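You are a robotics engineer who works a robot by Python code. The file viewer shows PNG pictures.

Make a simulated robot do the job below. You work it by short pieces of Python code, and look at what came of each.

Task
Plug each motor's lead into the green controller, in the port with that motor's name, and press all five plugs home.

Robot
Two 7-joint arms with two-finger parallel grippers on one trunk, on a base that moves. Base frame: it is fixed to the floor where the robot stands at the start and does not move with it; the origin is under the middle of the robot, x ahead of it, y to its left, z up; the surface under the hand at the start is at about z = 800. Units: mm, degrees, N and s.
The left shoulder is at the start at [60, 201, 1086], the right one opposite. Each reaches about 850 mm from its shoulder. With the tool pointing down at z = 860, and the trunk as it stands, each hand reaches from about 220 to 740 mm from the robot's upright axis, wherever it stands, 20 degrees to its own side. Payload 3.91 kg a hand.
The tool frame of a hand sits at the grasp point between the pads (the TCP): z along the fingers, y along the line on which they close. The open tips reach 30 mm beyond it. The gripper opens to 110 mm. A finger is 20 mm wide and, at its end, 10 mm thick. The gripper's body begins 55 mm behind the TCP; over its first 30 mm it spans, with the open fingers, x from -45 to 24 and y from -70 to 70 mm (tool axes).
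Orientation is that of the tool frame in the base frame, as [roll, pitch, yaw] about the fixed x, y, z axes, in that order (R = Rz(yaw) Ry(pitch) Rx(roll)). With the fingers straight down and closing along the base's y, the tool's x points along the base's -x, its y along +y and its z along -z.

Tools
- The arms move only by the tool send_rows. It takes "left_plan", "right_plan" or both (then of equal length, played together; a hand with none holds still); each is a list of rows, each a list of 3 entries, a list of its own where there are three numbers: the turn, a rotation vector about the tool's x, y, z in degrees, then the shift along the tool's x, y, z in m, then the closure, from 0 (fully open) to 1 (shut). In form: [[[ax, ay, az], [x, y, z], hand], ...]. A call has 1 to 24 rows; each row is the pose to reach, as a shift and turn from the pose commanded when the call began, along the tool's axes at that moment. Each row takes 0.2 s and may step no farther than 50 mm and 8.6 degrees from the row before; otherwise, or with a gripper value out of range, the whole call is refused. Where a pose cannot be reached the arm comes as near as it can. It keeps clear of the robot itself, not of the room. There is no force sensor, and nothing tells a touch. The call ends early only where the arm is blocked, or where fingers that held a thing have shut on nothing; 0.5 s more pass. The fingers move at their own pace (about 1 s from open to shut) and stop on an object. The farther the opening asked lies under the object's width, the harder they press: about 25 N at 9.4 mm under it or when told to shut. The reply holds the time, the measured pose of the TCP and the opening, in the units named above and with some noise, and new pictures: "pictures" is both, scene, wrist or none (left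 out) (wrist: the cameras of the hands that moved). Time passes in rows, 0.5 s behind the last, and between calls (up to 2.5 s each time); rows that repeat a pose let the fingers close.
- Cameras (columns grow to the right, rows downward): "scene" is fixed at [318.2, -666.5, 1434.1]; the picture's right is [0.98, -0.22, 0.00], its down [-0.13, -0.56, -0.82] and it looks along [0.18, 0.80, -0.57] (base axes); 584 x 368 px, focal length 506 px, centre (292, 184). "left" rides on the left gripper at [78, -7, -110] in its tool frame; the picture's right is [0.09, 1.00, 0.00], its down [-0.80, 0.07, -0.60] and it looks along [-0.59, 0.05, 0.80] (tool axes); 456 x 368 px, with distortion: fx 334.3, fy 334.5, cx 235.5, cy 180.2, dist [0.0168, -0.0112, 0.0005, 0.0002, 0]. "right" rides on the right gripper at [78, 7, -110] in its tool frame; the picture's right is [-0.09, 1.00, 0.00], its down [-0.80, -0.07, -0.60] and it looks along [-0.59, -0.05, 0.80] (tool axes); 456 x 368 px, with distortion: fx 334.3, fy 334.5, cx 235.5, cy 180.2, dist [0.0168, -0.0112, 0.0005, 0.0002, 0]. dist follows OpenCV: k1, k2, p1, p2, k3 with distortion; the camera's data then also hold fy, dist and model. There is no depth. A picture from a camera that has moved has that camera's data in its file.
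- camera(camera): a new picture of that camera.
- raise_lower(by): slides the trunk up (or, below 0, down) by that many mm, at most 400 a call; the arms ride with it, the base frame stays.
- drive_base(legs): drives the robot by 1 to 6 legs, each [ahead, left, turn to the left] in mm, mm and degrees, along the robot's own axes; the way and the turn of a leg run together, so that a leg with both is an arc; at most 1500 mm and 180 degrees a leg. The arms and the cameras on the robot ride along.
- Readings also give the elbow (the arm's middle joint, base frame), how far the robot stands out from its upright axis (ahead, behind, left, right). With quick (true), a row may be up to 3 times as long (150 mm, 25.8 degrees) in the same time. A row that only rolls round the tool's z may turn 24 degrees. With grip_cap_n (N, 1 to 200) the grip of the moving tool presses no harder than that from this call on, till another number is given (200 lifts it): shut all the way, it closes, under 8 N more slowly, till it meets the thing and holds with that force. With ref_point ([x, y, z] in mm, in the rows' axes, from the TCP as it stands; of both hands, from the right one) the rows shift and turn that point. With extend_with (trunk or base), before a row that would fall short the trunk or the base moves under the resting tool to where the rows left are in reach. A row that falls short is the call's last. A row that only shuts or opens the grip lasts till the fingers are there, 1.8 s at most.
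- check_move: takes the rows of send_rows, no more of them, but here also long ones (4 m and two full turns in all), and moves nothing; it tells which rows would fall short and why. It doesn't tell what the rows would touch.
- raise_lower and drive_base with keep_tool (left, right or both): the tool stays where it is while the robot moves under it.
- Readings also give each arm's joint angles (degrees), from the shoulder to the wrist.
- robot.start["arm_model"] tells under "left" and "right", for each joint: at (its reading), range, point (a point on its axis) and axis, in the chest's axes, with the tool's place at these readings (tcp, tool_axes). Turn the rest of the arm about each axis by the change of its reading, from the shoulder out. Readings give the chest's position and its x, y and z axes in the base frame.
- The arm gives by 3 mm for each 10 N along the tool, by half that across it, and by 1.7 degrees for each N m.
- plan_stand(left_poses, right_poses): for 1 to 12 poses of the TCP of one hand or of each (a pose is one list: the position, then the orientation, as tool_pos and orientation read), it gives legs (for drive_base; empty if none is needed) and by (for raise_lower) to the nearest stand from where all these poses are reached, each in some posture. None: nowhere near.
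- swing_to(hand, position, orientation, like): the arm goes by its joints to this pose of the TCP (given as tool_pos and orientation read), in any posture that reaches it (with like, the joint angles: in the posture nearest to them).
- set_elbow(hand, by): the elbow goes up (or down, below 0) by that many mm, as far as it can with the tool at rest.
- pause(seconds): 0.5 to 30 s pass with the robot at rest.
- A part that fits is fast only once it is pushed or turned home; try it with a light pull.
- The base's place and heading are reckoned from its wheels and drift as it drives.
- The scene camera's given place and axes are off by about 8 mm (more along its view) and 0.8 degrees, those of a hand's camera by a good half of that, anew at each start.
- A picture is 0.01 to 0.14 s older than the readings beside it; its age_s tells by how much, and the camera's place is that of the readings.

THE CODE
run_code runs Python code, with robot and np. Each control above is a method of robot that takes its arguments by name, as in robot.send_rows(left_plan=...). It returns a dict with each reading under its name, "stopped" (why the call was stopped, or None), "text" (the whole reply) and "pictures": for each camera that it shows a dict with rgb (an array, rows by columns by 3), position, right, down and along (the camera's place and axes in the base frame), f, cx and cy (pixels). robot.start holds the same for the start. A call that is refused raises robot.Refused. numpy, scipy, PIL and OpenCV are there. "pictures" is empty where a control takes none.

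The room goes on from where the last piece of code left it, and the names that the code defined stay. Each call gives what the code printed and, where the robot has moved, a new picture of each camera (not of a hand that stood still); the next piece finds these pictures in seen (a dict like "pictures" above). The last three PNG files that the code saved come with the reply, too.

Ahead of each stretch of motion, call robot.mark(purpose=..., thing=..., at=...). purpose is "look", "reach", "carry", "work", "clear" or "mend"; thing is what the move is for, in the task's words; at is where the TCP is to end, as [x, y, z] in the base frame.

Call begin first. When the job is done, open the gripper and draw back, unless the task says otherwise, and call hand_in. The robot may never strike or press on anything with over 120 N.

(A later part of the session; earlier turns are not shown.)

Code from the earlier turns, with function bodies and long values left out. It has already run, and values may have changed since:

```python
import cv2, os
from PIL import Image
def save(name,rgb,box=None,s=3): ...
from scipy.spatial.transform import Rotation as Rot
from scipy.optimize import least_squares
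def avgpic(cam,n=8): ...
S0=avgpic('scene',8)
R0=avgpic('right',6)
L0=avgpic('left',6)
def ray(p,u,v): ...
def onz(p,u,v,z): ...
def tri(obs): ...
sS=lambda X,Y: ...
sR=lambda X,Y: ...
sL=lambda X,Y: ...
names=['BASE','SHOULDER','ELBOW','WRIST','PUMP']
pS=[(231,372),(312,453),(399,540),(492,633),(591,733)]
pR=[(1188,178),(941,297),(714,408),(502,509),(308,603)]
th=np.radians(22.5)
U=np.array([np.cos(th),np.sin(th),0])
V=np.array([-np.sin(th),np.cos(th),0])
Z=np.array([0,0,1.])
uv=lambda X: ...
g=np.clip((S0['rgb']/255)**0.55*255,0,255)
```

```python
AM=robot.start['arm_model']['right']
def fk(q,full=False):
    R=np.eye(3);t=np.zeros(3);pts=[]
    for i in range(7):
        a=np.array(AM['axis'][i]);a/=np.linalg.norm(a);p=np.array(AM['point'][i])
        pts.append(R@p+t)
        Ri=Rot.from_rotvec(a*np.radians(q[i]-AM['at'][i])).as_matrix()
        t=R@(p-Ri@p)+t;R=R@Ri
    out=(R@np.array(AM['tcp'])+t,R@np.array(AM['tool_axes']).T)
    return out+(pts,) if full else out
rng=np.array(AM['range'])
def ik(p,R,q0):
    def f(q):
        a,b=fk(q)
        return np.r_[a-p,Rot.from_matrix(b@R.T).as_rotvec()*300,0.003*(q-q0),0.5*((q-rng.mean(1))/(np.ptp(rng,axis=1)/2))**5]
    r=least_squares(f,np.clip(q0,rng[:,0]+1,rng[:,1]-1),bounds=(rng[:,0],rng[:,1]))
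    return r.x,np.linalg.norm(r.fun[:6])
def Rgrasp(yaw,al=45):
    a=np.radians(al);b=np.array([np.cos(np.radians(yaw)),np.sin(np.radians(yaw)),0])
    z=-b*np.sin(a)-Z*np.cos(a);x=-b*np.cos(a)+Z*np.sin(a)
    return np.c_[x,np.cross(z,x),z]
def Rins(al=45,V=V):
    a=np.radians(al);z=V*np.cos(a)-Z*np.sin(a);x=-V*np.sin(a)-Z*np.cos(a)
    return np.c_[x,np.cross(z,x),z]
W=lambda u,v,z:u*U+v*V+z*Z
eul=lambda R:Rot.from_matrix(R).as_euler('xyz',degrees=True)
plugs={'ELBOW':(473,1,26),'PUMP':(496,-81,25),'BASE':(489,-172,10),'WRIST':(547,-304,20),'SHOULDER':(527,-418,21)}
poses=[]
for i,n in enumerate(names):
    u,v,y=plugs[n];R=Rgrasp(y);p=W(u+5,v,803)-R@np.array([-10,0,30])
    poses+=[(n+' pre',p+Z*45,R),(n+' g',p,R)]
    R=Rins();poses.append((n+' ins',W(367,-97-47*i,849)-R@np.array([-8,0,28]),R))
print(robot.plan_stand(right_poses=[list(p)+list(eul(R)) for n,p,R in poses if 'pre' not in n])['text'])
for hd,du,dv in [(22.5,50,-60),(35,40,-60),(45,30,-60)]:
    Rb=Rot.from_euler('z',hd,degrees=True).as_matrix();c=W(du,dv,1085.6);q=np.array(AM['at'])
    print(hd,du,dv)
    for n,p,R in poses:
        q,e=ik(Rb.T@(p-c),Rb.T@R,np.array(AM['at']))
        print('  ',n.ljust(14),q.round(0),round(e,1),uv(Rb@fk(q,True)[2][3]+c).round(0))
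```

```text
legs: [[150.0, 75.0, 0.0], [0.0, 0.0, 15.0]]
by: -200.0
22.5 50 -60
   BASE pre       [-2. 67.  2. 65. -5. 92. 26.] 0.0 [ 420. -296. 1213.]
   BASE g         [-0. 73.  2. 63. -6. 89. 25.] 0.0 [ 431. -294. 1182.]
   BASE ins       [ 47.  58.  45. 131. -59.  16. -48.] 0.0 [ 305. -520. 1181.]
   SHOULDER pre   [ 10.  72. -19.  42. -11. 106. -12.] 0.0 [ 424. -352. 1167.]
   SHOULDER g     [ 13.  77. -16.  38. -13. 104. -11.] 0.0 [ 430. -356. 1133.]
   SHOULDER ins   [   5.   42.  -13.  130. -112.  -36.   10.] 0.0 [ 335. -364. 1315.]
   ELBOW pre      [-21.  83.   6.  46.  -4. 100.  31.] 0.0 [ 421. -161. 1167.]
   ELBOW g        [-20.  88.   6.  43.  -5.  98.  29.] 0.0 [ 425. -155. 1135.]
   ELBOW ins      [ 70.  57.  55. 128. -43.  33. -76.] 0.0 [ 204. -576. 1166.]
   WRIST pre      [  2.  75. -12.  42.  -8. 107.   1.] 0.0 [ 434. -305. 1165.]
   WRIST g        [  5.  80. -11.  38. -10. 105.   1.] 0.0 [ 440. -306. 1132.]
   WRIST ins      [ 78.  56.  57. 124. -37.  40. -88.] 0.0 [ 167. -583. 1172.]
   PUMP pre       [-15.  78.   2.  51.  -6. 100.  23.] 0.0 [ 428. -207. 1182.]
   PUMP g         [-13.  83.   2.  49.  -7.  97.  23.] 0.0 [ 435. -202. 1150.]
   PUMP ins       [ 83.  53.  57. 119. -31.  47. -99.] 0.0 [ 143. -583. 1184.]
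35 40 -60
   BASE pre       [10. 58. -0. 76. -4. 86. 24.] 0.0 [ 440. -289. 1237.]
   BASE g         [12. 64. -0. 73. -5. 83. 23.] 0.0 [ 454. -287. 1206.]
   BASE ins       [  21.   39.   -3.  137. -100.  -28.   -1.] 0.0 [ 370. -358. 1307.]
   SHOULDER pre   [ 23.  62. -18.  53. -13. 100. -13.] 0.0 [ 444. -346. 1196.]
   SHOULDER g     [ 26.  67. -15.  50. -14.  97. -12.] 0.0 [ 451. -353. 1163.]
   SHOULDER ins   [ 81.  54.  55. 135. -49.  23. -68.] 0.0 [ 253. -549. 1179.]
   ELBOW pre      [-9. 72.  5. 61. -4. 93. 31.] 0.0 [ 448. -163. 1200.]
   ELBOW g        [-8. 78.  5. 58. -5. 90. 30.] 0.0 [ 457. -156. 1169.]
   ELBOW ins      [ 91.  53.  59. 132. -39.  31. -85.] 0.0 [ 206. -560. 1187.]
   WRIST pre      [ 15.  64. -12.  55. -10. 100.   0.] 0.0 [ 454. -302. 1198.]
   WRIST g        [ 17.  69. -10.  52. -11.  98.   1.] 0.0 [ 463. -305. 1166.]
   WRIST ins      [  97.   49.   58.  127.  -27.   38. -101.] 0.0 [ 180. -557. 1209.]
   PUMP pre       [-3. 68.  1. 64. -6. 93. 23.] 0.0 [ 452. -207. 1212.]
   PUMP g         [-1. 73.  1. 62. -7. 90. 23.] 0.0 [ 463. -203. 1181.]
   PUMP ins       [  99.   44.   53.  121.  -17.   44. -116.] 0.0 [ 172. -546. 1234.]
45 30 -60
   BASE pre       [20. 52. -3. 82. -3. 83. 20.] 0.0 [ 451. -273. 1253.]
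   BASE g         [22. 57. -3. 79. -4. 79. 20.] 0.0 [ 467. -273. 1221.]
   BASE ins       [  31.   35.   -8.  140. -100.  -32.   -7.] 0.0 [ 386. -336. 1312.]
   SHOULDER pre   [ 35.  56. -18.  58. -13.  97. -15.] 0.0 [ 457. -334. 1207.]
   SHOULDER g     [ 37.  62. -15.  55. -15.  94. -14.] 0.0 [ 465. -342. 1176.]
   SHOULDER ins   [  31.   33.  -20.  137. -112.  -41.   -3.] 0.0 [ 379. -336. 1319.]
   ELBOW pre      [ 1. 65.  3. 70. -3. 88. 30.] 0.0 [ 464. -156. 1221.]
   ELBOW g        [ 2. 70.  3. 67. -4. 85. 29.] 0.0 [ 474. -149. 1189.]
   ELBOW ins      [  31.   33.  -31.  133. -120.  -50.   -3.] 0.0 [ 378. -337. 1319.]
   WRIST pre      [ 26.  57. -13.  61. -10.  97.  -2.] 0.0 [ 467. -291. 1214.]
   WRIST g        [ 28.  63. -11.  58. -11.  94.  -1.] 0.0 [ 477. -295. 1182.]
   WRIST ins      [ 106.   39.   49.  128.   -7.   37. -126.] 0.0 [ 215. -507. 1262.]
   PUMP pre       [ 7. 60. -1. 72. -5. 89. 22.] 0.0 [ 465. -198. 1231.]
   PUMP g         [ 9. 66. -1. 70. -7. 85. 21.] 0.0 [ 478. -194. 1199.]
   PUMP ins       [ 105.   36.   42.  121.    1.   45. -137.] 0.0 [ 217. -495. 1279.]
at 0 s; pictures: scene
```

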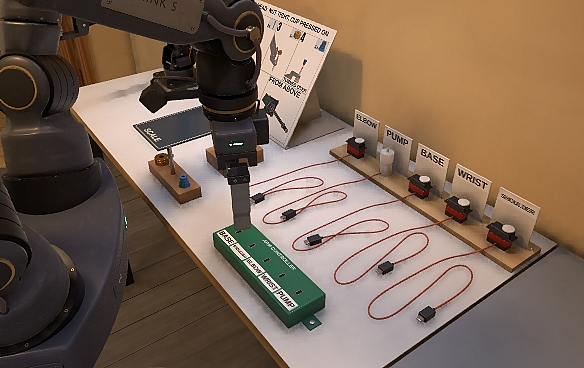

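```python
def Rins(al=45,yaw=22.5):
    a=np.radians(al);V_=np.array([-np.sin(np.radians(yaw)),np.cos(np.radians(yaw)),0])
    z=-V_*np.cos(a)-Z*np.sin(a);x=V_*np.sin(a)-Z*np.cos(a)
    return np.c_[x,np.cross(z,x),z]
poses=[]
for n in ['WRIST','BASE','PUMP','ELBOW','SHOULDER']:
    i=names.index(n)
    u,v,y=plugs[n];R=Rgrasp(y);p=W(u+5,v,803)-R@np.array([-10,0,30])
    poses+=[(n+' g',p,R),(n+' pre',p+Z*45,R)]
    R=Rins();poses.append((n+' ins',W(367,-97-47*i,849)-R@np.array([-8,0,28]),R))
p0=np.array(robot.start['right_tool_pos']);Rc=Rot.from_euler('xyz',robot.start['right_orientation'],degrees=True).as_matrix()
for hd,du,dv in [(22.5,45,-50),(38,25,-50)]:
    Rb=Rot.from_euler('z',hd,degrees=True).as_matrix();c=W(du,dv,1085.6);q=np.array(AM['at'])
    print(hd,du,dv)
    rows=[]
    for n,p,R in poses:
        q,e=ik(Rb.T@(p-c),Rb.T@R,q)
        print('  ',n.ljust(14),q.round(0),round(e,1),uv(Rb@fk(q,True)[2][3]+c).round(0))
        pe=Rb.T@(p-c)+[0,0,1085.6];Re=Rb.T@R
        rows.append([Rot.from_matrix(Rc.T@Re).as_rotvec(degrees=True).tolist(),(Rc.T@(pe-p0)/1000).tolist(),0.6])
    print(robot.check_move(right_plan=rows[:6])['text'])
    print(robot.check_move(right_plan=rows[6:12])['text'])
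    print(robot.check_move(right_plan=rows[12:])['text'])
for z in (880,900,920): print(z,[onz(S0,a/4,b/4,z)[:2] for a,b in [(250,1385),(410,1150),(470,950),(475,780),(410,635)]])
print(uv(onz(S0,130,283,0)),uv(onz(R0,600/3,30/3,0)),uv(onz(R0,500/3,180/3,0)))
```

```text
22.5 45 -50
   WRIST g        [  5.  81. -12.  35. -10. 107.  -0.] 0.0 [ 436. -299. 1123.]
   WRIST pre      [  1.  76. -19.  39.  -3. 109.  -2.] 0.0 [ 432. -286. 1158.]
   WRIST ins      [-80.  90. -60. 119.  24.  43. 103.] 0.0 [ 160.   60. 1203.]
   BASE g         [-13.  75. -25.  62.  15.  91.  10.] 0.0 [ 423. -214. 1191.]
   BASE pre       [-11.  69. -18.  64.   9.  93.  15.] 0.0 [ 413. -237. 1222.]
   BASE ins       [-86.  89. -52.  98.  18.  65. 122.] 0.0 [ 128.   62. 1209.]
   PUMP g         [-19.  84. -16.  48.   8.  98.  14.] 0.0 [ 421. -159. 1158.]
   PUMP pre       [-19.  78. -10.  51.   4. 101.  17.] 0.0 [ 416. -175. 1188.]
   PUMP ins       [-75.  89. -62. 124.  26.  35.  96.] 0.0 [ 190.   53. 1203.]
   ELBOW g        [-27.  89. -16.  43.  14.  99.  20.] 0.0 [ 404. -109. 1146.]
   ELBOW pre      [-25.  83.  -7.  46.   6. 101.  25.] 0.0 [ 406. -132. 1176.]
   ELBOW ins      [-83.  88. -56. 113.  20.  50. 111.] 0.0 [ 144.   59. 1212.]
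   SHOULDER g     [  9.  81. -36.  34.   4. 106. -19.] 0.0 [ 433. -319. 1118.]
   SHOULDER pre   [  7.  75. -34.  38.   1. 108. -19.] 0.0 [ 428. -319. 1153.]
   SHOULDER ins   [-87.  91. -56. 106.  23.  59. 113.] 0.0 [ 123.   67. 1198.]
every row is in reach
every row is in reach
every row is in reach
38 25 -50
   WRIST g        [ 21.  69. -11.  49. -11.  99.  -1.] 0.0 [ 459. -293. 1159.]
   WRIST pre      [ 17.  65. -19.  52.  -5. 102.  -4.] 0.0 [ 452. -277. 1192.]
   WRIST ins      [-68.  88. -64. 127.  29.  38.  99.] 0.0 [ 177.   86. 1202.]
   BASE g         [ -1.  67. -32.  72.  19.  86.   4.] 0.0 [ 446. -183. 1211.]
   BASE pre       [ -0.  60. -26.  74.  13.  88.   8.] 0.0 [ 432. -205. 1245.]
   BASE ins       [-77.  89. -58. 107.  23.  61. 118.] 0.0 [ 125.   87. 1205.]
   PUMP g         [ -9.  74. -24.  62.  12.  91.   8.] 0.0 [ 441. -130. 1191.]
   PUMP pre       [ -8.  67. -18.  64.   7.  94.  12.] 0.0 [ 434. -151. 1223.]
   PUMP ins       [-62.  89. -67. 131.  34.  30.  88.] 0.0 [ 213.   81. 1196.]
   ELBOW g        [-17.  78. -25.  59.  19.  92.  14.] 0.0 [ 422.  -78. 1184.]
   ELBOW pre      [-15.  71. -16.  61.  11.  93.  20.] 0.0 [ 423. -107. 1215.]
   ELBOW ins      [-73.  89. -62. 121.  27.  46. 106.] 0.0 [ 150.   87. 1205.]
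   SHOULDER g     [ 22.  72. -41.  46.   6.  98. -24.] 0.0 [ 462. -292. 1144.]
   SHOULDER pre   [ 20.  66. -39.  49.   2. 101. -23.] 0.0 [ 454. -295. 1178.]
   SHOULDER ins   [-77.  91. -62. 114.  28.  55. 110.] 0.0 [ 125.   91. 1195.]
every row is in reach
every row is in reach
every row is in reach
880 [array([ 118.12, -185.92]), array([161.18, -88.46]), array([176.72,  23.84]), array([172.39, 148.45]), array([132.84, 288.39])]
900 [array([ 125.34, -203.26]), array([ 166.85, -109.32]), array([181.82,  -1.08]), array([177.65, 119.03]), array([139.53, 253.92])]
920 [array([ 132.56, -220.61]), array([ 172.52, -130.18]), array([186.93, -25.99]), array([182.92,  89.62]), array([146.22, 219.46])]
[330.8  761.99   0.  ] [ 335.74 -402.71    0.  ] [ 414.91 -584.17    0.  ]
at 0 s; pictures: scene
```

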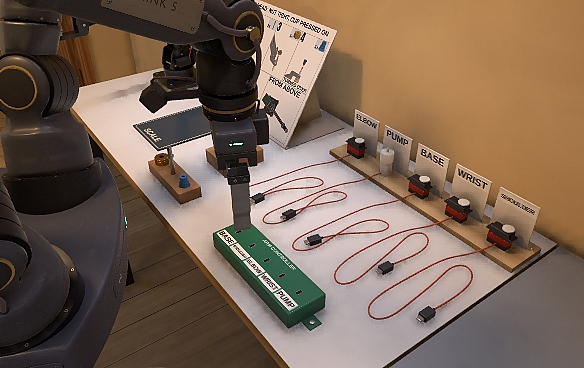

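```python
def ik3(p,R,j3,q0):
    def f(q):
        a,b=fk(q)
        return np.r_[a-p,Rot.from_matrix(b@R.T).as_rotvec()*300,(q[2]-j3)]
    r=least_squares(f,q0)
    q=r.x.copy()
    if q[5]<0: q[5]*=-1;q[4]+=180;q[6]+=180
    q=(q+180)%360-180
    return q,np.linalg.norm(r.fun[:6])
for hd,du,dv,h in [(35,25,-50,1086),(35,25,-50,986),(35,25,0,1086)]:
    Rb=Rot.from_euler('z',hd,degrees=True).as_matrix();c=W(du,dv,h)
    print(hd,du,dv,h)
    for n,p,R in [poses[0],poses[12]]:
        q,e=ik3(Rb.T@(p-c),Rb.T@R,0,np.array(AM['at']));print('  ',n,q.round(0),round(e,1))
    for lean,yaw in [('+v',22.5),('-v',202.5)]:
      for i in (0,4):
        R=Rins(45,yaw);p=W(367,-97-47*i,849)-R@np.array([-8,0,28])
        for j3 in (-30,0,30,50):
            q,e=ik3(Rb.T@(p-c),Rb.T@R,j3,np.array(AM['at']))
            print('  ',lean,names[i].ljust(6),q.round(0),round(e,1),uv(Rb@fk(q,True)[2][3]+c).round(0))
```

```text
35 25 -50 1086
   WRIST g [ 22.  72.   0.  45. -19. 102.   3.] 0.0
   SHOULDER g [ 32.  70.   0.  43. -27. 103.  -8.] 0.0
   +v BASE   [-59.  70. -30. 104. -15.  60. 152.] 0.0 [ 240.   13. 1287.]
   +v BASE   [-34.  64.   0. 104. -43.  73. 176.] 0.0 [ 347.  -72. 1284.]
   +v BASE   [ -10.   70.   30.  104.  -63.   93. -168.] 0.0 [ 429. -154. 1212.]
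   +v BASE   [   5.   83.   50.  104.  -75.  112. -161.] 0.0 [ 461. -203. 1118.]
   +v PUMP   [-35.  56. -30. 129. -55.  43. 171.] 0.0 [ 332. -100. 1318.]
   +v PUMP   [  -7.   50.    0.  129.  -73.   65. -176.] 0.0 [ 386. -220. 1301.]
   +v PUMP   [  20.   56.   30.  129.  -83.   89. -171.] 0.0 [ 417. -328. 1230.]
   +v PUMP   [  37.   69.   50.  129.  -91.  111. -170.] 0.0 [ 419. -396. 1133.]
   -v BASE   [ -2.  43. -30. 134.  83.  46. 180.] 0.0 [ 368. -261. 1320.]
   -v BASE   [  25.   38.    0.  134.   70.   27. -173.] 0.0 [ 349. -363. 1305.]
   -v BASE   [  52.   43.   30.  134.   27.   12. -134.] 0.0 [ 321. -452. 1256.]
   -v BASE   [ 68.  54.  50. 134. -52.  17. -59.] 0.0 [ 291. -511. 1187.]
   -v PUMP   [  32.   35.  -30.  118.   44.   58. -172.] 0.0 [ 329. -385. 1310.]
   -v PUMP   [  56.   32.    0.  118.   28.   49. -157.] 0.0 [ 274. -444. 1306.]
   -v PUMP   [  80.   35.   30.  118.    7.   45. -137.] 0.0 [ 217. -496. 1279.]
   -v PUMP   [  95.   43.   50.  118.  -13.   46. -119.] 0.0 [ 171. -533. 1238.]
35 25 -50 986
   WRIST g [ 19.  61.   0.  50. -18. 110.   4.] 0.0
   SHOULDER g [ 30.  58.   0.  47. -26. 110.  -9.] 0.0
   +v BASE   [-61.  54. -30. 106. -20.  74. 151.] 0.0 [ 220.  -50. 1254.]
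   +v BASE   [-39.  50.   0. 106. -37.  84. 169.] 0.0 [ 306. -117. 1247.]
   +v BASE   [ -16.   54.   30.  106.  -51.   98. -177.] 0.0 [ 383. -175. 1197.]
   +v BASE   [  -2.   64.   50.  106.  -60.  111. -167.] 0.0 [ 432. -207. 1128.]
   +v PUMP   [-40.  34. -30. 131. -50.  61. 157.] 0.0 [ 261. -187. 1293.]
   +v PUMP   [-15.  30.   0. 131. -59.  74. 167.] 0.0 [ 298. -258. 1276.]
   +v PUMP   [ 11.  34.  30. 131. -66.  87. 174.] 0.0 [ 333. -322. 1239.]
   +v PUMP   [ 27.  42.  50. 131. -70. 100. 179.] 0.0 [ 361. -370. 1188.]
   -v BASE   [  -9.   18.  -30.  136.   56.   43. -146.] 0.0 [ 247. -304. 1294.]
   -v BASE   [  18.   16.    0.  136.   47.   36. -137.] 0.0 [ 242. -350. 1282.]
   -v BASE   [  44.   18.   30.  136.   34.   30. -125.] 0.0 [ 238. -393. 1263.]
   -v BASE   [  61.   23.   50.  136.   18.   27. -109.] 0.0 [ 235. -432. 1238.]
   -v PUMP   [  26.   16.  -30.  120.   31.   66. -153.] 0.0 [ 239. -363. 1277.]
   -v PUMP   [  52.   14.    0.  120.   24.   63. -146.] 0.0 [ 212. -393. 1272.]
   -v PUMP   [  79.   16.   30.  120.   17.   60. -138.] 0.0 [ 186. -423. 1260.]
   -v PUMP   [  95.   20.   50.  120.    9.   59. -130.] 0.0 [ 163. -450. 1244.]
35 25 0 1086
   WRIST g [ 27.  72.   0.  41. -22. 104.  -2.] 0.0
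   SHOULDER g [ 37.  73.   0.  33. -30. 107. -15.] 0.0
   +v BASE   [-55.  67. -30. 113. -22.  54. 155.] 0.0 [ 260.   41. 1299.]
   +v BASE   [-29.  60.   0. 113. -49.  69. 179.] 0.0 [ 360.  -55. 1293.]
   +v BASE   [  -3.   67.   30.  113.  -67.   91. -167.] 0.0 [ 434. -147. 1219.]
   +v BASE   [  13.   79.   50.  113.  -78.  112. -161.] 0.0 [ 462. -202. 1120.]
   +v PUMP   [-25.  52. -30. 133. -71.  42. 177.] 0.0 [ 355. -100. 1320.]
   +v PUMP   [   3.   46.    0.  133.  -82.   65. -176.] 0.0 [ 384. -220. 1301.]
   +v PUMP   [  30.   52.   30.  133.  -91.   88. -175.] 0.0 [ 394. -326. 1236.]
   +v PUMP   [  47.   65.   50.  133.  -98.  109. -177.] 0.0 [ 384. -394. 1145.]
   -v BASE   [   9.   40.  -30.  132.   70.   47. -178.] 0.0 [ 359. -256. 1320.]
   -v BASE   [  35.   35.    0.  132.   54.   31. -165.] 0.0 [ 325. -345. 1307.]
   -v BASE   [  61.   40.   30.  132.   18.   21. -132.] 0.0 [ 285. -422. 1267.]
   -v BASE   [ 77.  49.  50. 132. -29.  22. -88.] 0.0 [ 248. -475. 1209.]
   -v PUMP   [  38.   36.  -30.  110.   39.   64. -171.] 0.0 [ 324. -355. 1300.]
   -v PUMP   [  61.   33.    0.  110.   23.   57. -157.] 0.0 [ 264. -407. 1299.]
   -v PUMP   [  85.   36.   30.  110.    4.   53. -139.] 0.0 [ 204. -454. 1274.]
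   -v PUMP   [  99.   44.   50.  110.  -13.   54. -124.] 0.0 [ 156. -486. 1236.]
at 0 s; pictures: none, as the robot has not moved
```

```python
def proj(p,X):
    X=np.atleast_2d(X)-p['position'];c=np.c_[X@p['right'],X@p['down'],X@p['along']]
    x=c[:,0]/c[:,2];y=c[:,1]/c[:,2];k1,k2,p1,p2,k3=p.get('dist',np.zeros(5));r2=x*x+y*y;s=1+k1*r2+k2*r2*r2
    xd=x*s+2*p1*x*y+p2*(r2+2*x*x);yd=y*s+p1*(r2+2*y*y)+2*p2*x*y
    return np.c_[p['f']*xd+p['cx'],p.get('fy',p['f'])*yd+p['cy']]
def overlay(name,p,polys,box,s,gamma=1.0):
    im=Image.fromarray(np.clip((np.asarray(p['rgb'])/255.)**gamma*255,0,255).astype(np.uint8)).crop(box)
    im=np.array(im.resize((im.width*s,im.height*s),Image.BICUBIC))
    for X in polys:
        q=(proj(p,X)-box[:2]+.5)*s-.5
        if len(q)==1: cv2.drawMarker(im,tuple(int(round(a)) for a in q[0]),(0,255,255),cv2.MARKER_CROSS,9,1)
        else: cv2.polylines(im,[np.round(q*16).astype(np.int32)],False,(0,255,255),1,cv2.LINE_AA,4)
    Image.fromarray(im).save(name)
tC0=Rc.T@(R0['position']-p0);RC0=Rc.T@np.c_[R0['right'],R0['down'],R0['along']]
print(tC0);print(RC0.round(4).tolist())
def fingers(g): return [np.array([[10,s*g/2,-30],[10,s*g/2,30],[-10,s*g/2,30],[-10,s*g/2,-30]]) for s in (1,-1)]+[np.array([[10,s*g/2,30],[10,s*(g/2+10),30]]) for s in (1,-1)]
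overlay('a.png',R0,[f@Rc.T+p0 for f in fingers(110)],(0,90,456,270),4,0.5)
hd,du,dv,h=40,40,-25,1026
Rb=Rot.from_euler('z',hd,degrees=True).as_matrix();c=W(du,dv,h)
for n in ['BASE','SHOULDER','WRIST','PUMP','ELBOW']:
    i=names.index(n);u,v,y=plugs[n];R=Rgrasp(y);p=W(u+5,v,803)-R@np.array([-10,0,30]);Ri=Rins(45,202.5);pi=W(367,-97-47*i,849)-Ri@np.array([-8,0,28])
    rows=[]
    for p_,R_,j3 in [(p+50*Z,R,0),(p,R,0),(p+70*Z,R,0),(pi+40*Z,Ri,25),(pi,Ri,25)]:
        q,e=ik3(Rb.T@(p_-c),Rb.T@R_,j3,np.array(AM['at']));print('  ',n,q.round(0),round(e,1))
        pe=Rb.T@(p_-c)+[0,0,1085.6];Re=Rb.T@R_
        rows.append([Rot.from_matrix(Rc.T@Re).as_rotvec(degrees=True).tolist(),(Rc.T@(pe-p0)/1000).tolist(),0.6])
    print(robot.check_move(right_plan=rows)['text'])
print(W(du,dv,0))
```

```text
[  78.07    6.24 -108.83]
[[-0.0913, -0.7993, -0.594], [0.9957, -0.0733, -0.0546], [0.0002, -0.5965, 0.8026]]
   BASE [17. 45.  0. 81. -6. 91. 22.] 0.0
   BASE [19. 51.  0. 81. -7. 86. 21.] 0.0
   BASE [17. 43.  0. 81. -5. 94. 22.] 0.0
   BASE [  55.   10.   25.  140.   38.   38. -137.] 0.0
   BASE [  57.   21.   25.  140.   39.   29. -144.] 0.0
every row is in reach
   SHOULDER [ 38.  51.   0.  54. -27. 107. -12.] 0.0
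   SHOULDER [ 40.  57.   0.  53. -27. 103. -11.] 0.0
   SHOULDER [ 38.  50.   0.  54. -27. 109. -12.] 0.0
   SHOULDER [  66.    9.   25.  137.   31.   46. -140.] 0.0
   SHOULDER [  68.   19.   25.  137.   30.   37. -144.] 0.0
every row is in reach
   WRIST [ 27.  52.   0.  59. -19. 106.   1.] 0.0
   WRIST [ 29.  57.   0.  58. -20. 101.   2.] 0.0
   WRIST [ 27.  50.   0.  59. -19. 108.   1.] 0.0
   WRIST [  83.   11.   25.  126.   21.   60. -146.] 0.0
   WRIST [  83.   19.   25.  126.   19.   52. -147.] 0.0
every row is in reach
   PUMP [ 3. 54.  0. 74. -6. 95. 22.] 0.0
   PUMP [ 5. 59.  0. 73. -8. 90. 21.] 0.0
   PUMP [ 3. 52.  0. 74. -6. 98. 22.] 0.0
   PUMP [  88.   13.   25.  119.   17.   66. -148.] 0.0
   PUMP [  88.   21.   25.  119.   15.   59. -148.] 0.0
every row is in reach
   ELBOW [-6. 58.  0. 73. -1. 94. 28.] 0.0
   ELBOW [-4. 63.  0. 72. -2. 89. 27.] 0.0
   ELBOW [-7. 56.  0. 72. -0. 96. 29.] 0.0
   ELBOW [  76.    9.   25.  132.   26.   53. -143.] 0.0
   ELBOW [  76.   18.   25.  132.   24.   45. -145.] 0.0
every row is in reach
[46.52 -7.79  0.  ]
at 0 s; pictures: scene, a.png
```

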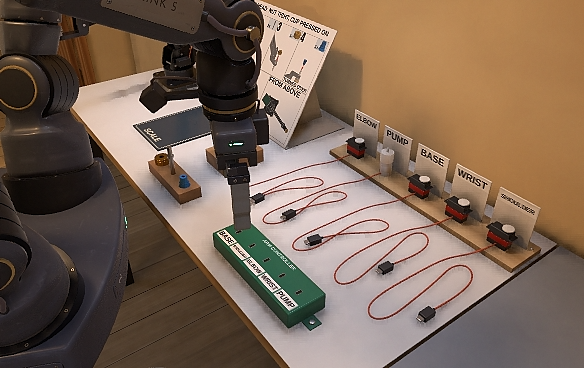

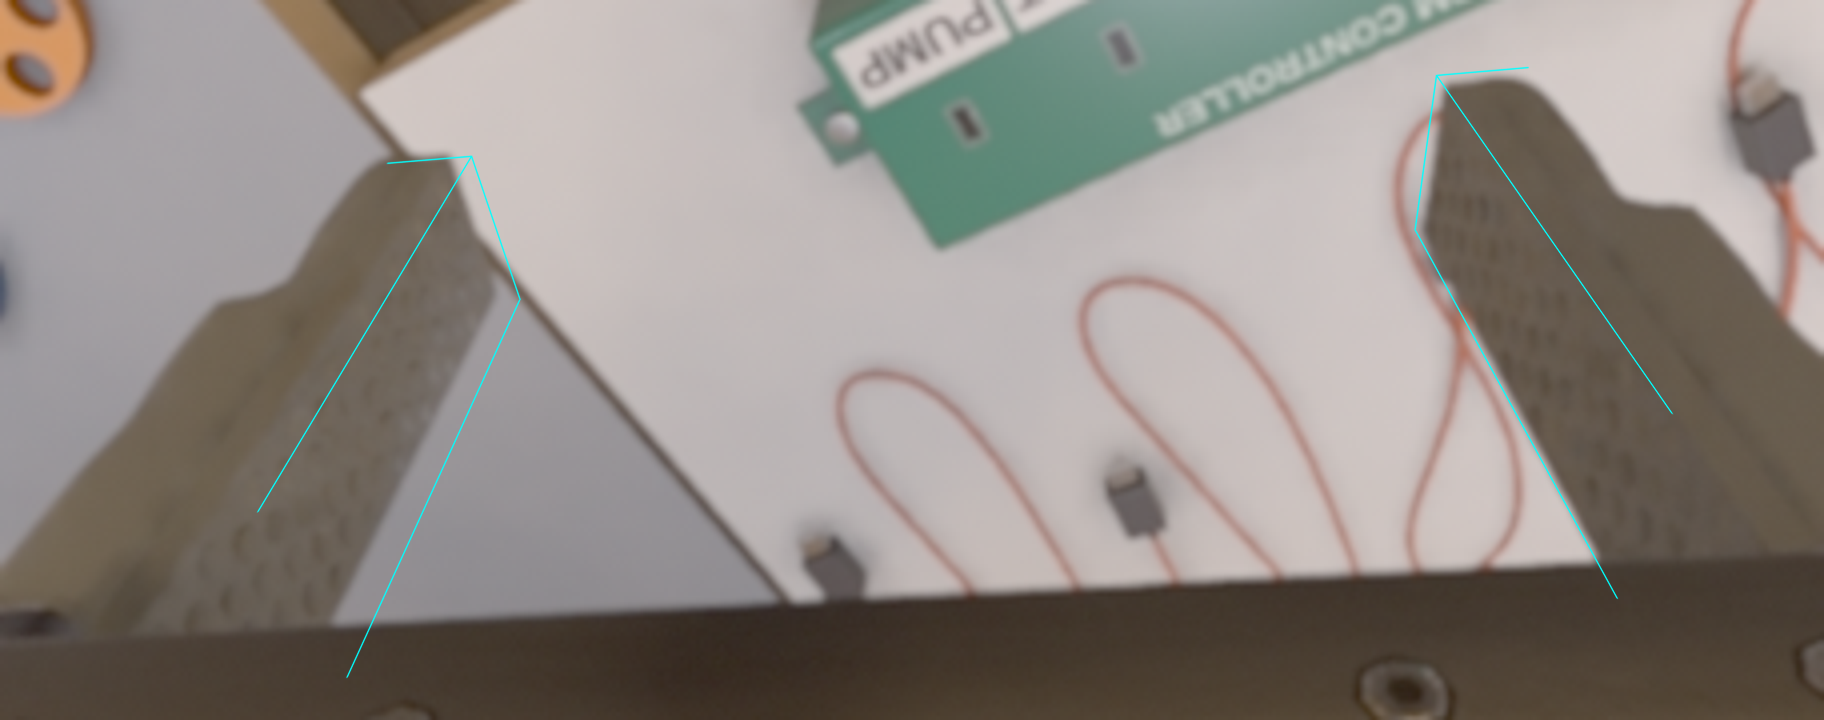

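```python
robot.mark(purpose='reach',thing='plug of the BASE motor lead',at=[397,130,1005])
r=robot.drive_base(legs=[[40,-24,40]]);print(r['text'])
if not r['stopped']:
    r=robot.raise_lower(by=-55);print(r['text'])
last=r
```

```text
t: 2.2
left_tool_pos: [214.4, 400.9, 1123.0]
left_orientation: [180.0, -0.1, -140.2]
left_finger_gap: 110.1
left_joint angles: [-14.6, 8.1, -1.6, 101.4, -19.9, 76.0, 18.8]
left_elbow: [-67.6, 293.4, 1405.8]
right_tool_pos: [395.4, 126.6, 1059.7]
right_orientation: [-180.0, -0.1, -140.2]
right_finger_gap: 110.0
right_joint angles: [-21.8, 13.4, 3.5, 113.9, -21.2, 63.3, 36.7]
right_elbow: [327.4, -145.4, 1405.8]
trunk travel left (down, up): [-530.0, 60.0]
robot x, y, heading: [44.6, -11.1, 39.9]
stands out: [442.0, 287.0, 373.0, 358.0]
chest position: [44.6, -8.8, 1085.3]
chest axes: [[0.7688, 0.6395, -0.0014], [-0.6395, 0.7688, 0.0], [0.0011, 0.0009, 1.0]]
t: 3.5
left_tool_pos: [214.6, 401.0, 1070.0]
left_orientation: [180.0, 0.0, -140.3]
left_finger_gap: 110.1
left_joint angles: [-14.9, 8.1, -1.8, 101.3, -19.8, 76.1, 18.8]
left_elbow: [-70.5, 292.2, 1348.8]
right_tool_pos: [394.2, 126.0, 1003.6]
right_orientation: [-180.0, -0.1, -140.3]
right_finger_gap: 110.0
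right_joint angles: [-21.8, 13.4, 3.5, 113.9, -21.2, 63.3, 36.6]
right_elbow: [329.5, -143.7, 1352.1]
trunk travel left (down, up): [-475.0, 115.0]
robot x, y, heading: [44.6, -11.1, 39.8]
stands out: [442.0, 287.0, 374.0, 358.0]
chest position: [44.6, -8.5, 1030.2]
chest axes: [[0.7694, 0.6388, -0.0012], [-0.6388, 0.7694, -0.0002], [0.0009, 0.0009, 1.0]]
at 4 s; pictures: scene, right, left
```

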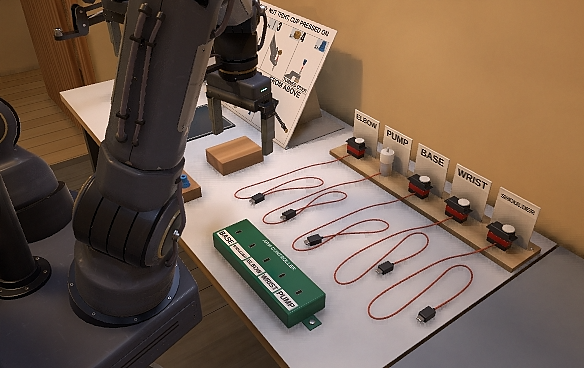

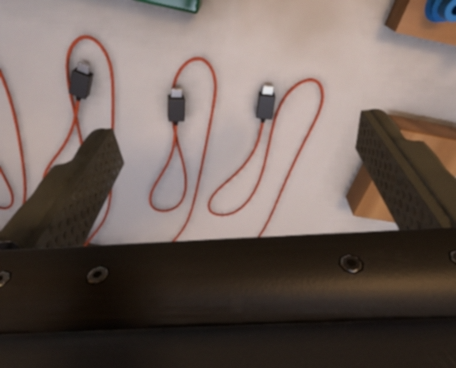

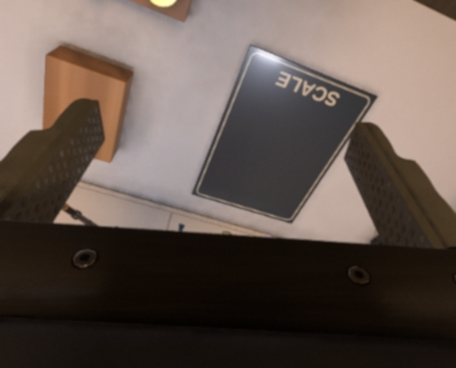

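```python
R1=avgpic('right',6);S1=avgpic('scene',6);L1=avgpic('left',2)
for p in (R0,R1,L0,L1,seen['right']): print(p['position'],np.round(p['along'],4).tolist(),np.round(p['right'],4).tolist())
def rd(r): return np.array(r['right_tool_pos']),Rot.from_euler('xyz',r['right_orientation'],degrees=True).as_matrix()
p1,Rr=rd(last)
print(Rr.T@(R1['position']-p1),(Rr.T@np.c_[R1['right'],R1['down'],R1['along']]).round(4).tolist())
save('a.png',R1['rgb'],(40,0,340,230),5)
save('b.png',S1['rgb'],(200,170,460,340),6)
```

```text
[ 279.3 -114.1 1167.9] [0.5913, -0.0536, -0.8047] [0.0896, 0.9959, -0.0005]
[ 332.8   80.9 1113.7] [0.4886, 0.3378, -0.8045] [-0.5686, 0.8226, 0.0001]
[ 316.7  201.5 1232. ] [0.5907, 0.0535, -0.8051] [-0.0888, 0.996, 0.001]
[ 159.6  347.3 1177.8] [0.4228, 0.4186, -0.8037] [-0.7039, 0.7103, -0.0004]
[ 332.8   80.9 1113.7] [0.4886, 0.3378, -0.8045] [-0.5686, 0.8226, 0.0001]
[  76.24    4.52 -109.97] [[-0.088, -0.8002, -0.5931], [0.9961, -0.0707, -0.0522], [-0.0003, -0.5954, 0.8035]]
at 4 s; pictures: a.png, b.png
```

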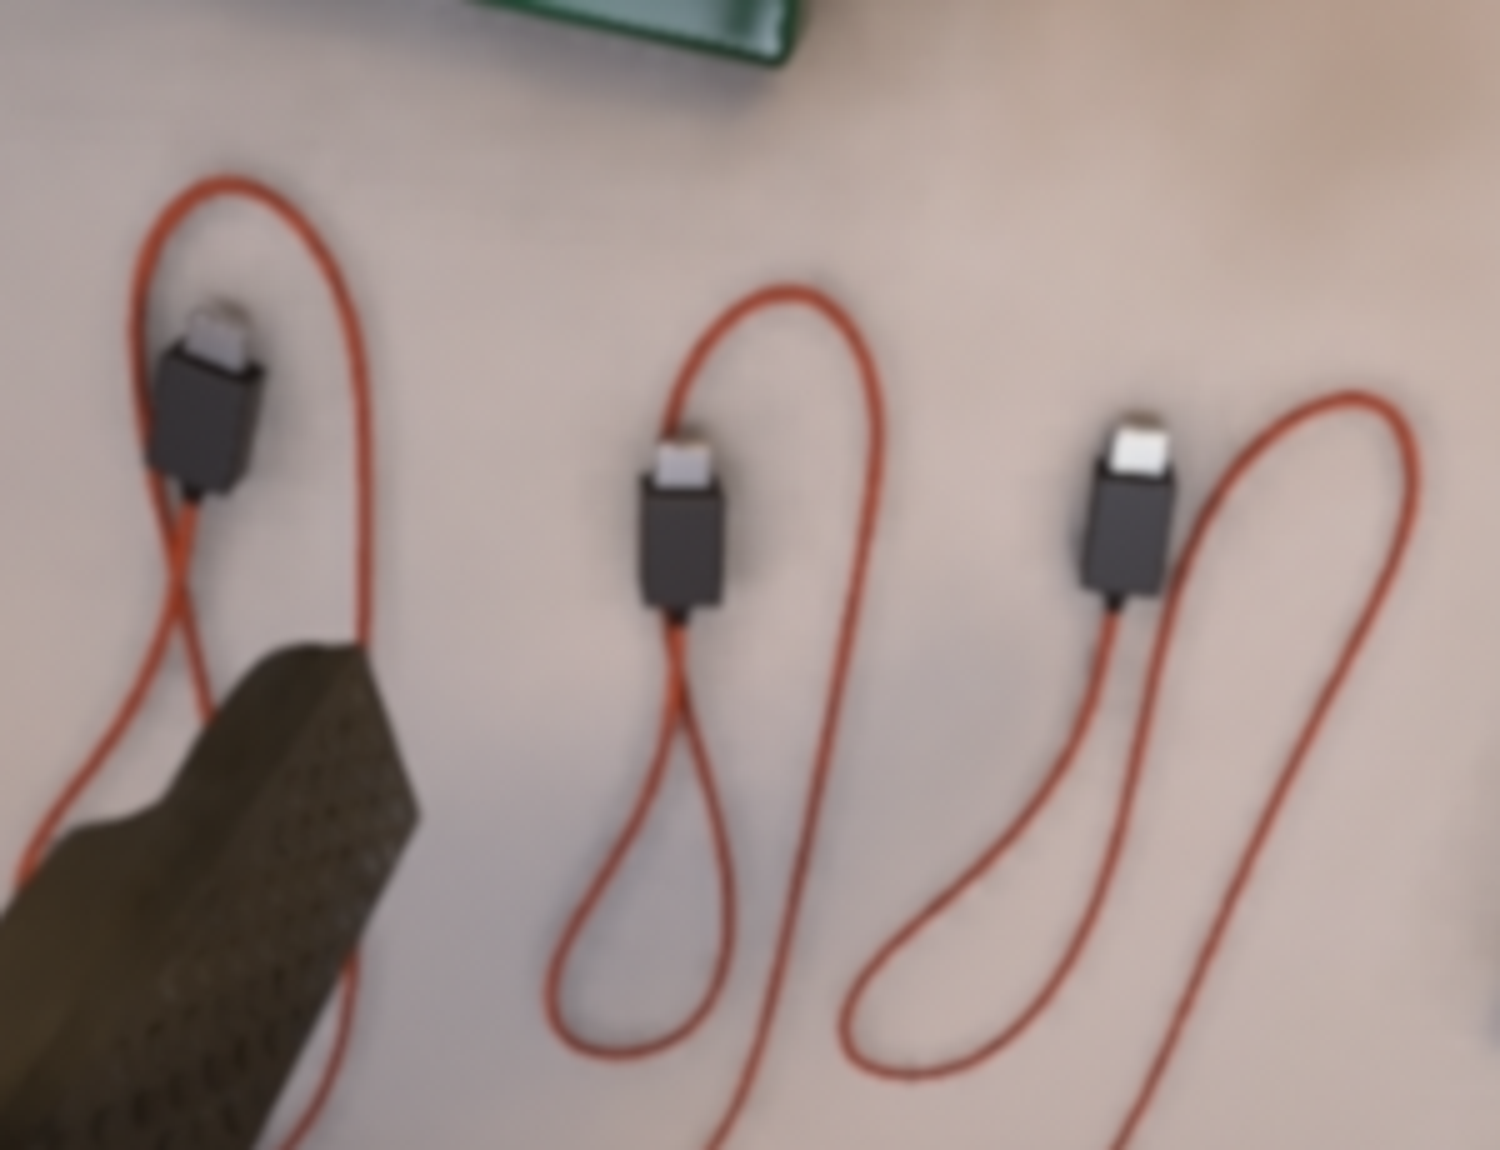

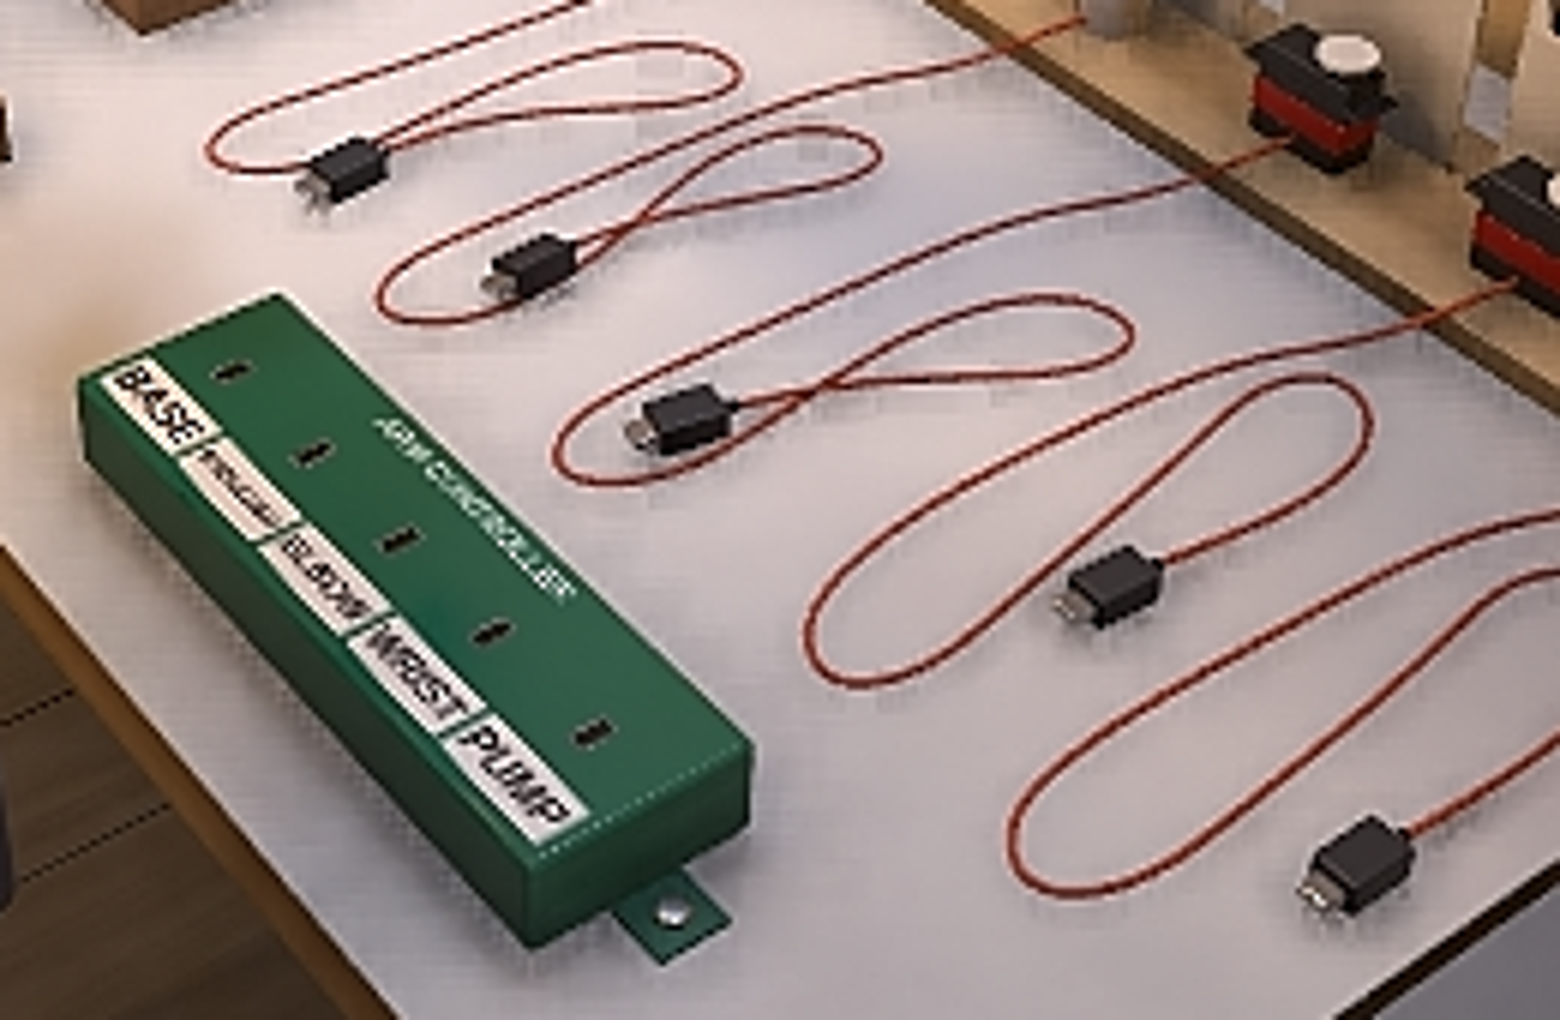

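```python
from scipy.interpolate import PchipInterpolator, CubicSpline
tCn=np.array([78,7,-110.]);RCn=Rot.from_matrix(np.array([[-0.0888,-0.7999,-0.5934],[0.996,-0.0713,-0.053],[0,-0.5958,0.8031]])).as_matrix()
CMD=[np.array([394.5,125.6,1004.1]),Rot.from_euler('xyz',[180,-0.1,-140.26],degrees=True).as_matrix(),0.0]
LOG=[]
clo=lambda g:float(np.clip(1-g/110,0,1))
def torows(P):
    p,R,_=CMD
    return [[Rot.from_matrix(R.T@R_).as_rotvec(degrees=True).tolist(),(R.T@(p_-p)/1000).tolist(),float(c)] for p_,R_,c in P]
def path(wps,ds=35,da=8.0,nmin=2):
    """smooth path through waypoints (p,R,closure), eased at both ends"""
    P=[CMD]+list(wps);R0_=CMD[1]
    X=np.array([np.r_[p,Rot.from_matrix(R0_.T@R).as_rotvec(degrees=True),c] for p,R,c in P])
    seg=np.maximum(np.hypot(np.linalg.norm(np.diff(X[:,:3],axis=0),axis=1)/ds,np.linalg.norm(np.diff(X[:,3:6],axis=0),axis=1)/da),1e-3)
    k=np.r_[0,np.cumsum(seg)];f=PchipInterpolator(k,X);tt=np.linspace(0,k[-1],600);Y=f(tt)
    Rs=Rot.from_rotvec(Y[:,3:6],degrees=True)
    d=np.maximum(np.linalg.norm(np.diff(Y[:,:3],axis=0),axis=1)/ds,np.degrees((Rs[:-1].inv()*Rs[1:]).magnitude())/da)+1e-9
    s=np.r_[0,np.cumsum(d)];n=nmin
    while True:
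        w=np.ones(n)
        if n>=3: w[0]=.55;w[-1]=.4
        if n>=6: w[-2]=.8
        if w.sum()>=s[-1]: break
        n+=1
    Yn=f(np.interp(np.cumsum(w)/w.sum()*s[-1],s,tt))
    return [(y[:3],R0_@Rot.from_rotvec(y[3:6],degrees=True).as_matrix(),float(np.clip(y[6],0,1))) for y in Yn]
Rb=Rot.from_euler('z',39.73,degrees=True).as_matrix()@Rot.from_euler('y',0.075,degrees=True).as_matrix()
def run(P,tag='',**kw):
    global last
    r=robot.send_rows(right_plan=torows(P),**kw);last=r
    CMD[:]=[np.array(P[-1][0]),np.array(P[-1][1]),P[-1][2]]
    pic=avgpic('right',6);del pic['L']
    p,R=rd(r);Rw=np.c_[pic['right'],pic['down'],pic['along']]@RCn.T;pw=pic['position']-Rw@tCn
    a,b=fk(r['right_joint angles']);a=Rb@a+[44.6,-8.6,1085.4-60+(115-r['trunk travel left (down, up)'][1])+5];b=Rb@b
    LOG.append(dict(tag=tag,cmd=(CMD[0].copy(),CMD[1].copy()),read=(p,R),camread=(pw,Rw),fk=(a,b),r=r,pic=pic,gap=r['right_finger_gap']))
    rv=lambda A:uv(Rot.from_matrix(A@CMD[1].T).as_rotvec(degrees=True))
    print(len(LOG)-1,tag,'rows',len(P),'t',r['t'],'stopped',r['stopped'],'gap',r['right_finger_gap'],r['right_joint angles'],r['trunk travel left (down, up)'])
    print('   cmd uvz',uv(CMD[0]),'| read-cmd',uv(p-CMD[0]),rv(R),'| cam',uv(pw-CMD[0]),rv(Rw),'| fk',uv(a-CMD[0]),rv(b))
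    if r['stopped']: print(r['text'])
    return r
LOG.append(dict(tag='stand',cmd=(CMD[0].copy(),CMD[1].copy()),read=rd(last),r=last,pic=R1,gap=110))
Rg=Rgrasp(11)
tgt=W(468,-160,912)
P=path([(tgt,Rg,clo(36))]);print(robot.check_move(right_plan=torows(P))['text'])
robot.mark(purpose='reach',thing='plug of the BASE motor lead',at=tgt.tolist())
run(P,'above BASE')
save('a.png',LOG[-1]['pic']['rgb'],(0,0,456,260),4)
```

```text
every row is in reach
1 above BASE rows 8 t 5.7 stopped None gap 35.5 [7.8, 38.8, -8.9, 90.8, -0.3, 88.9, 19.4] [-475.0, 115.0]
   cmd uvz [ 468. -160.  912.] | read-cmd [ 0.77  0.03 -2.3 ] [ 0.02  0.1  -0.3 ] | cam [ 1.47 -0.61 -1.84] [ 0.12  0.22 -0.27] | fk [-0.34 -0.37 -0.95] [ 0.04 -0.05 -0.19]
at 6 s; pictures: scene, right, a.png
```

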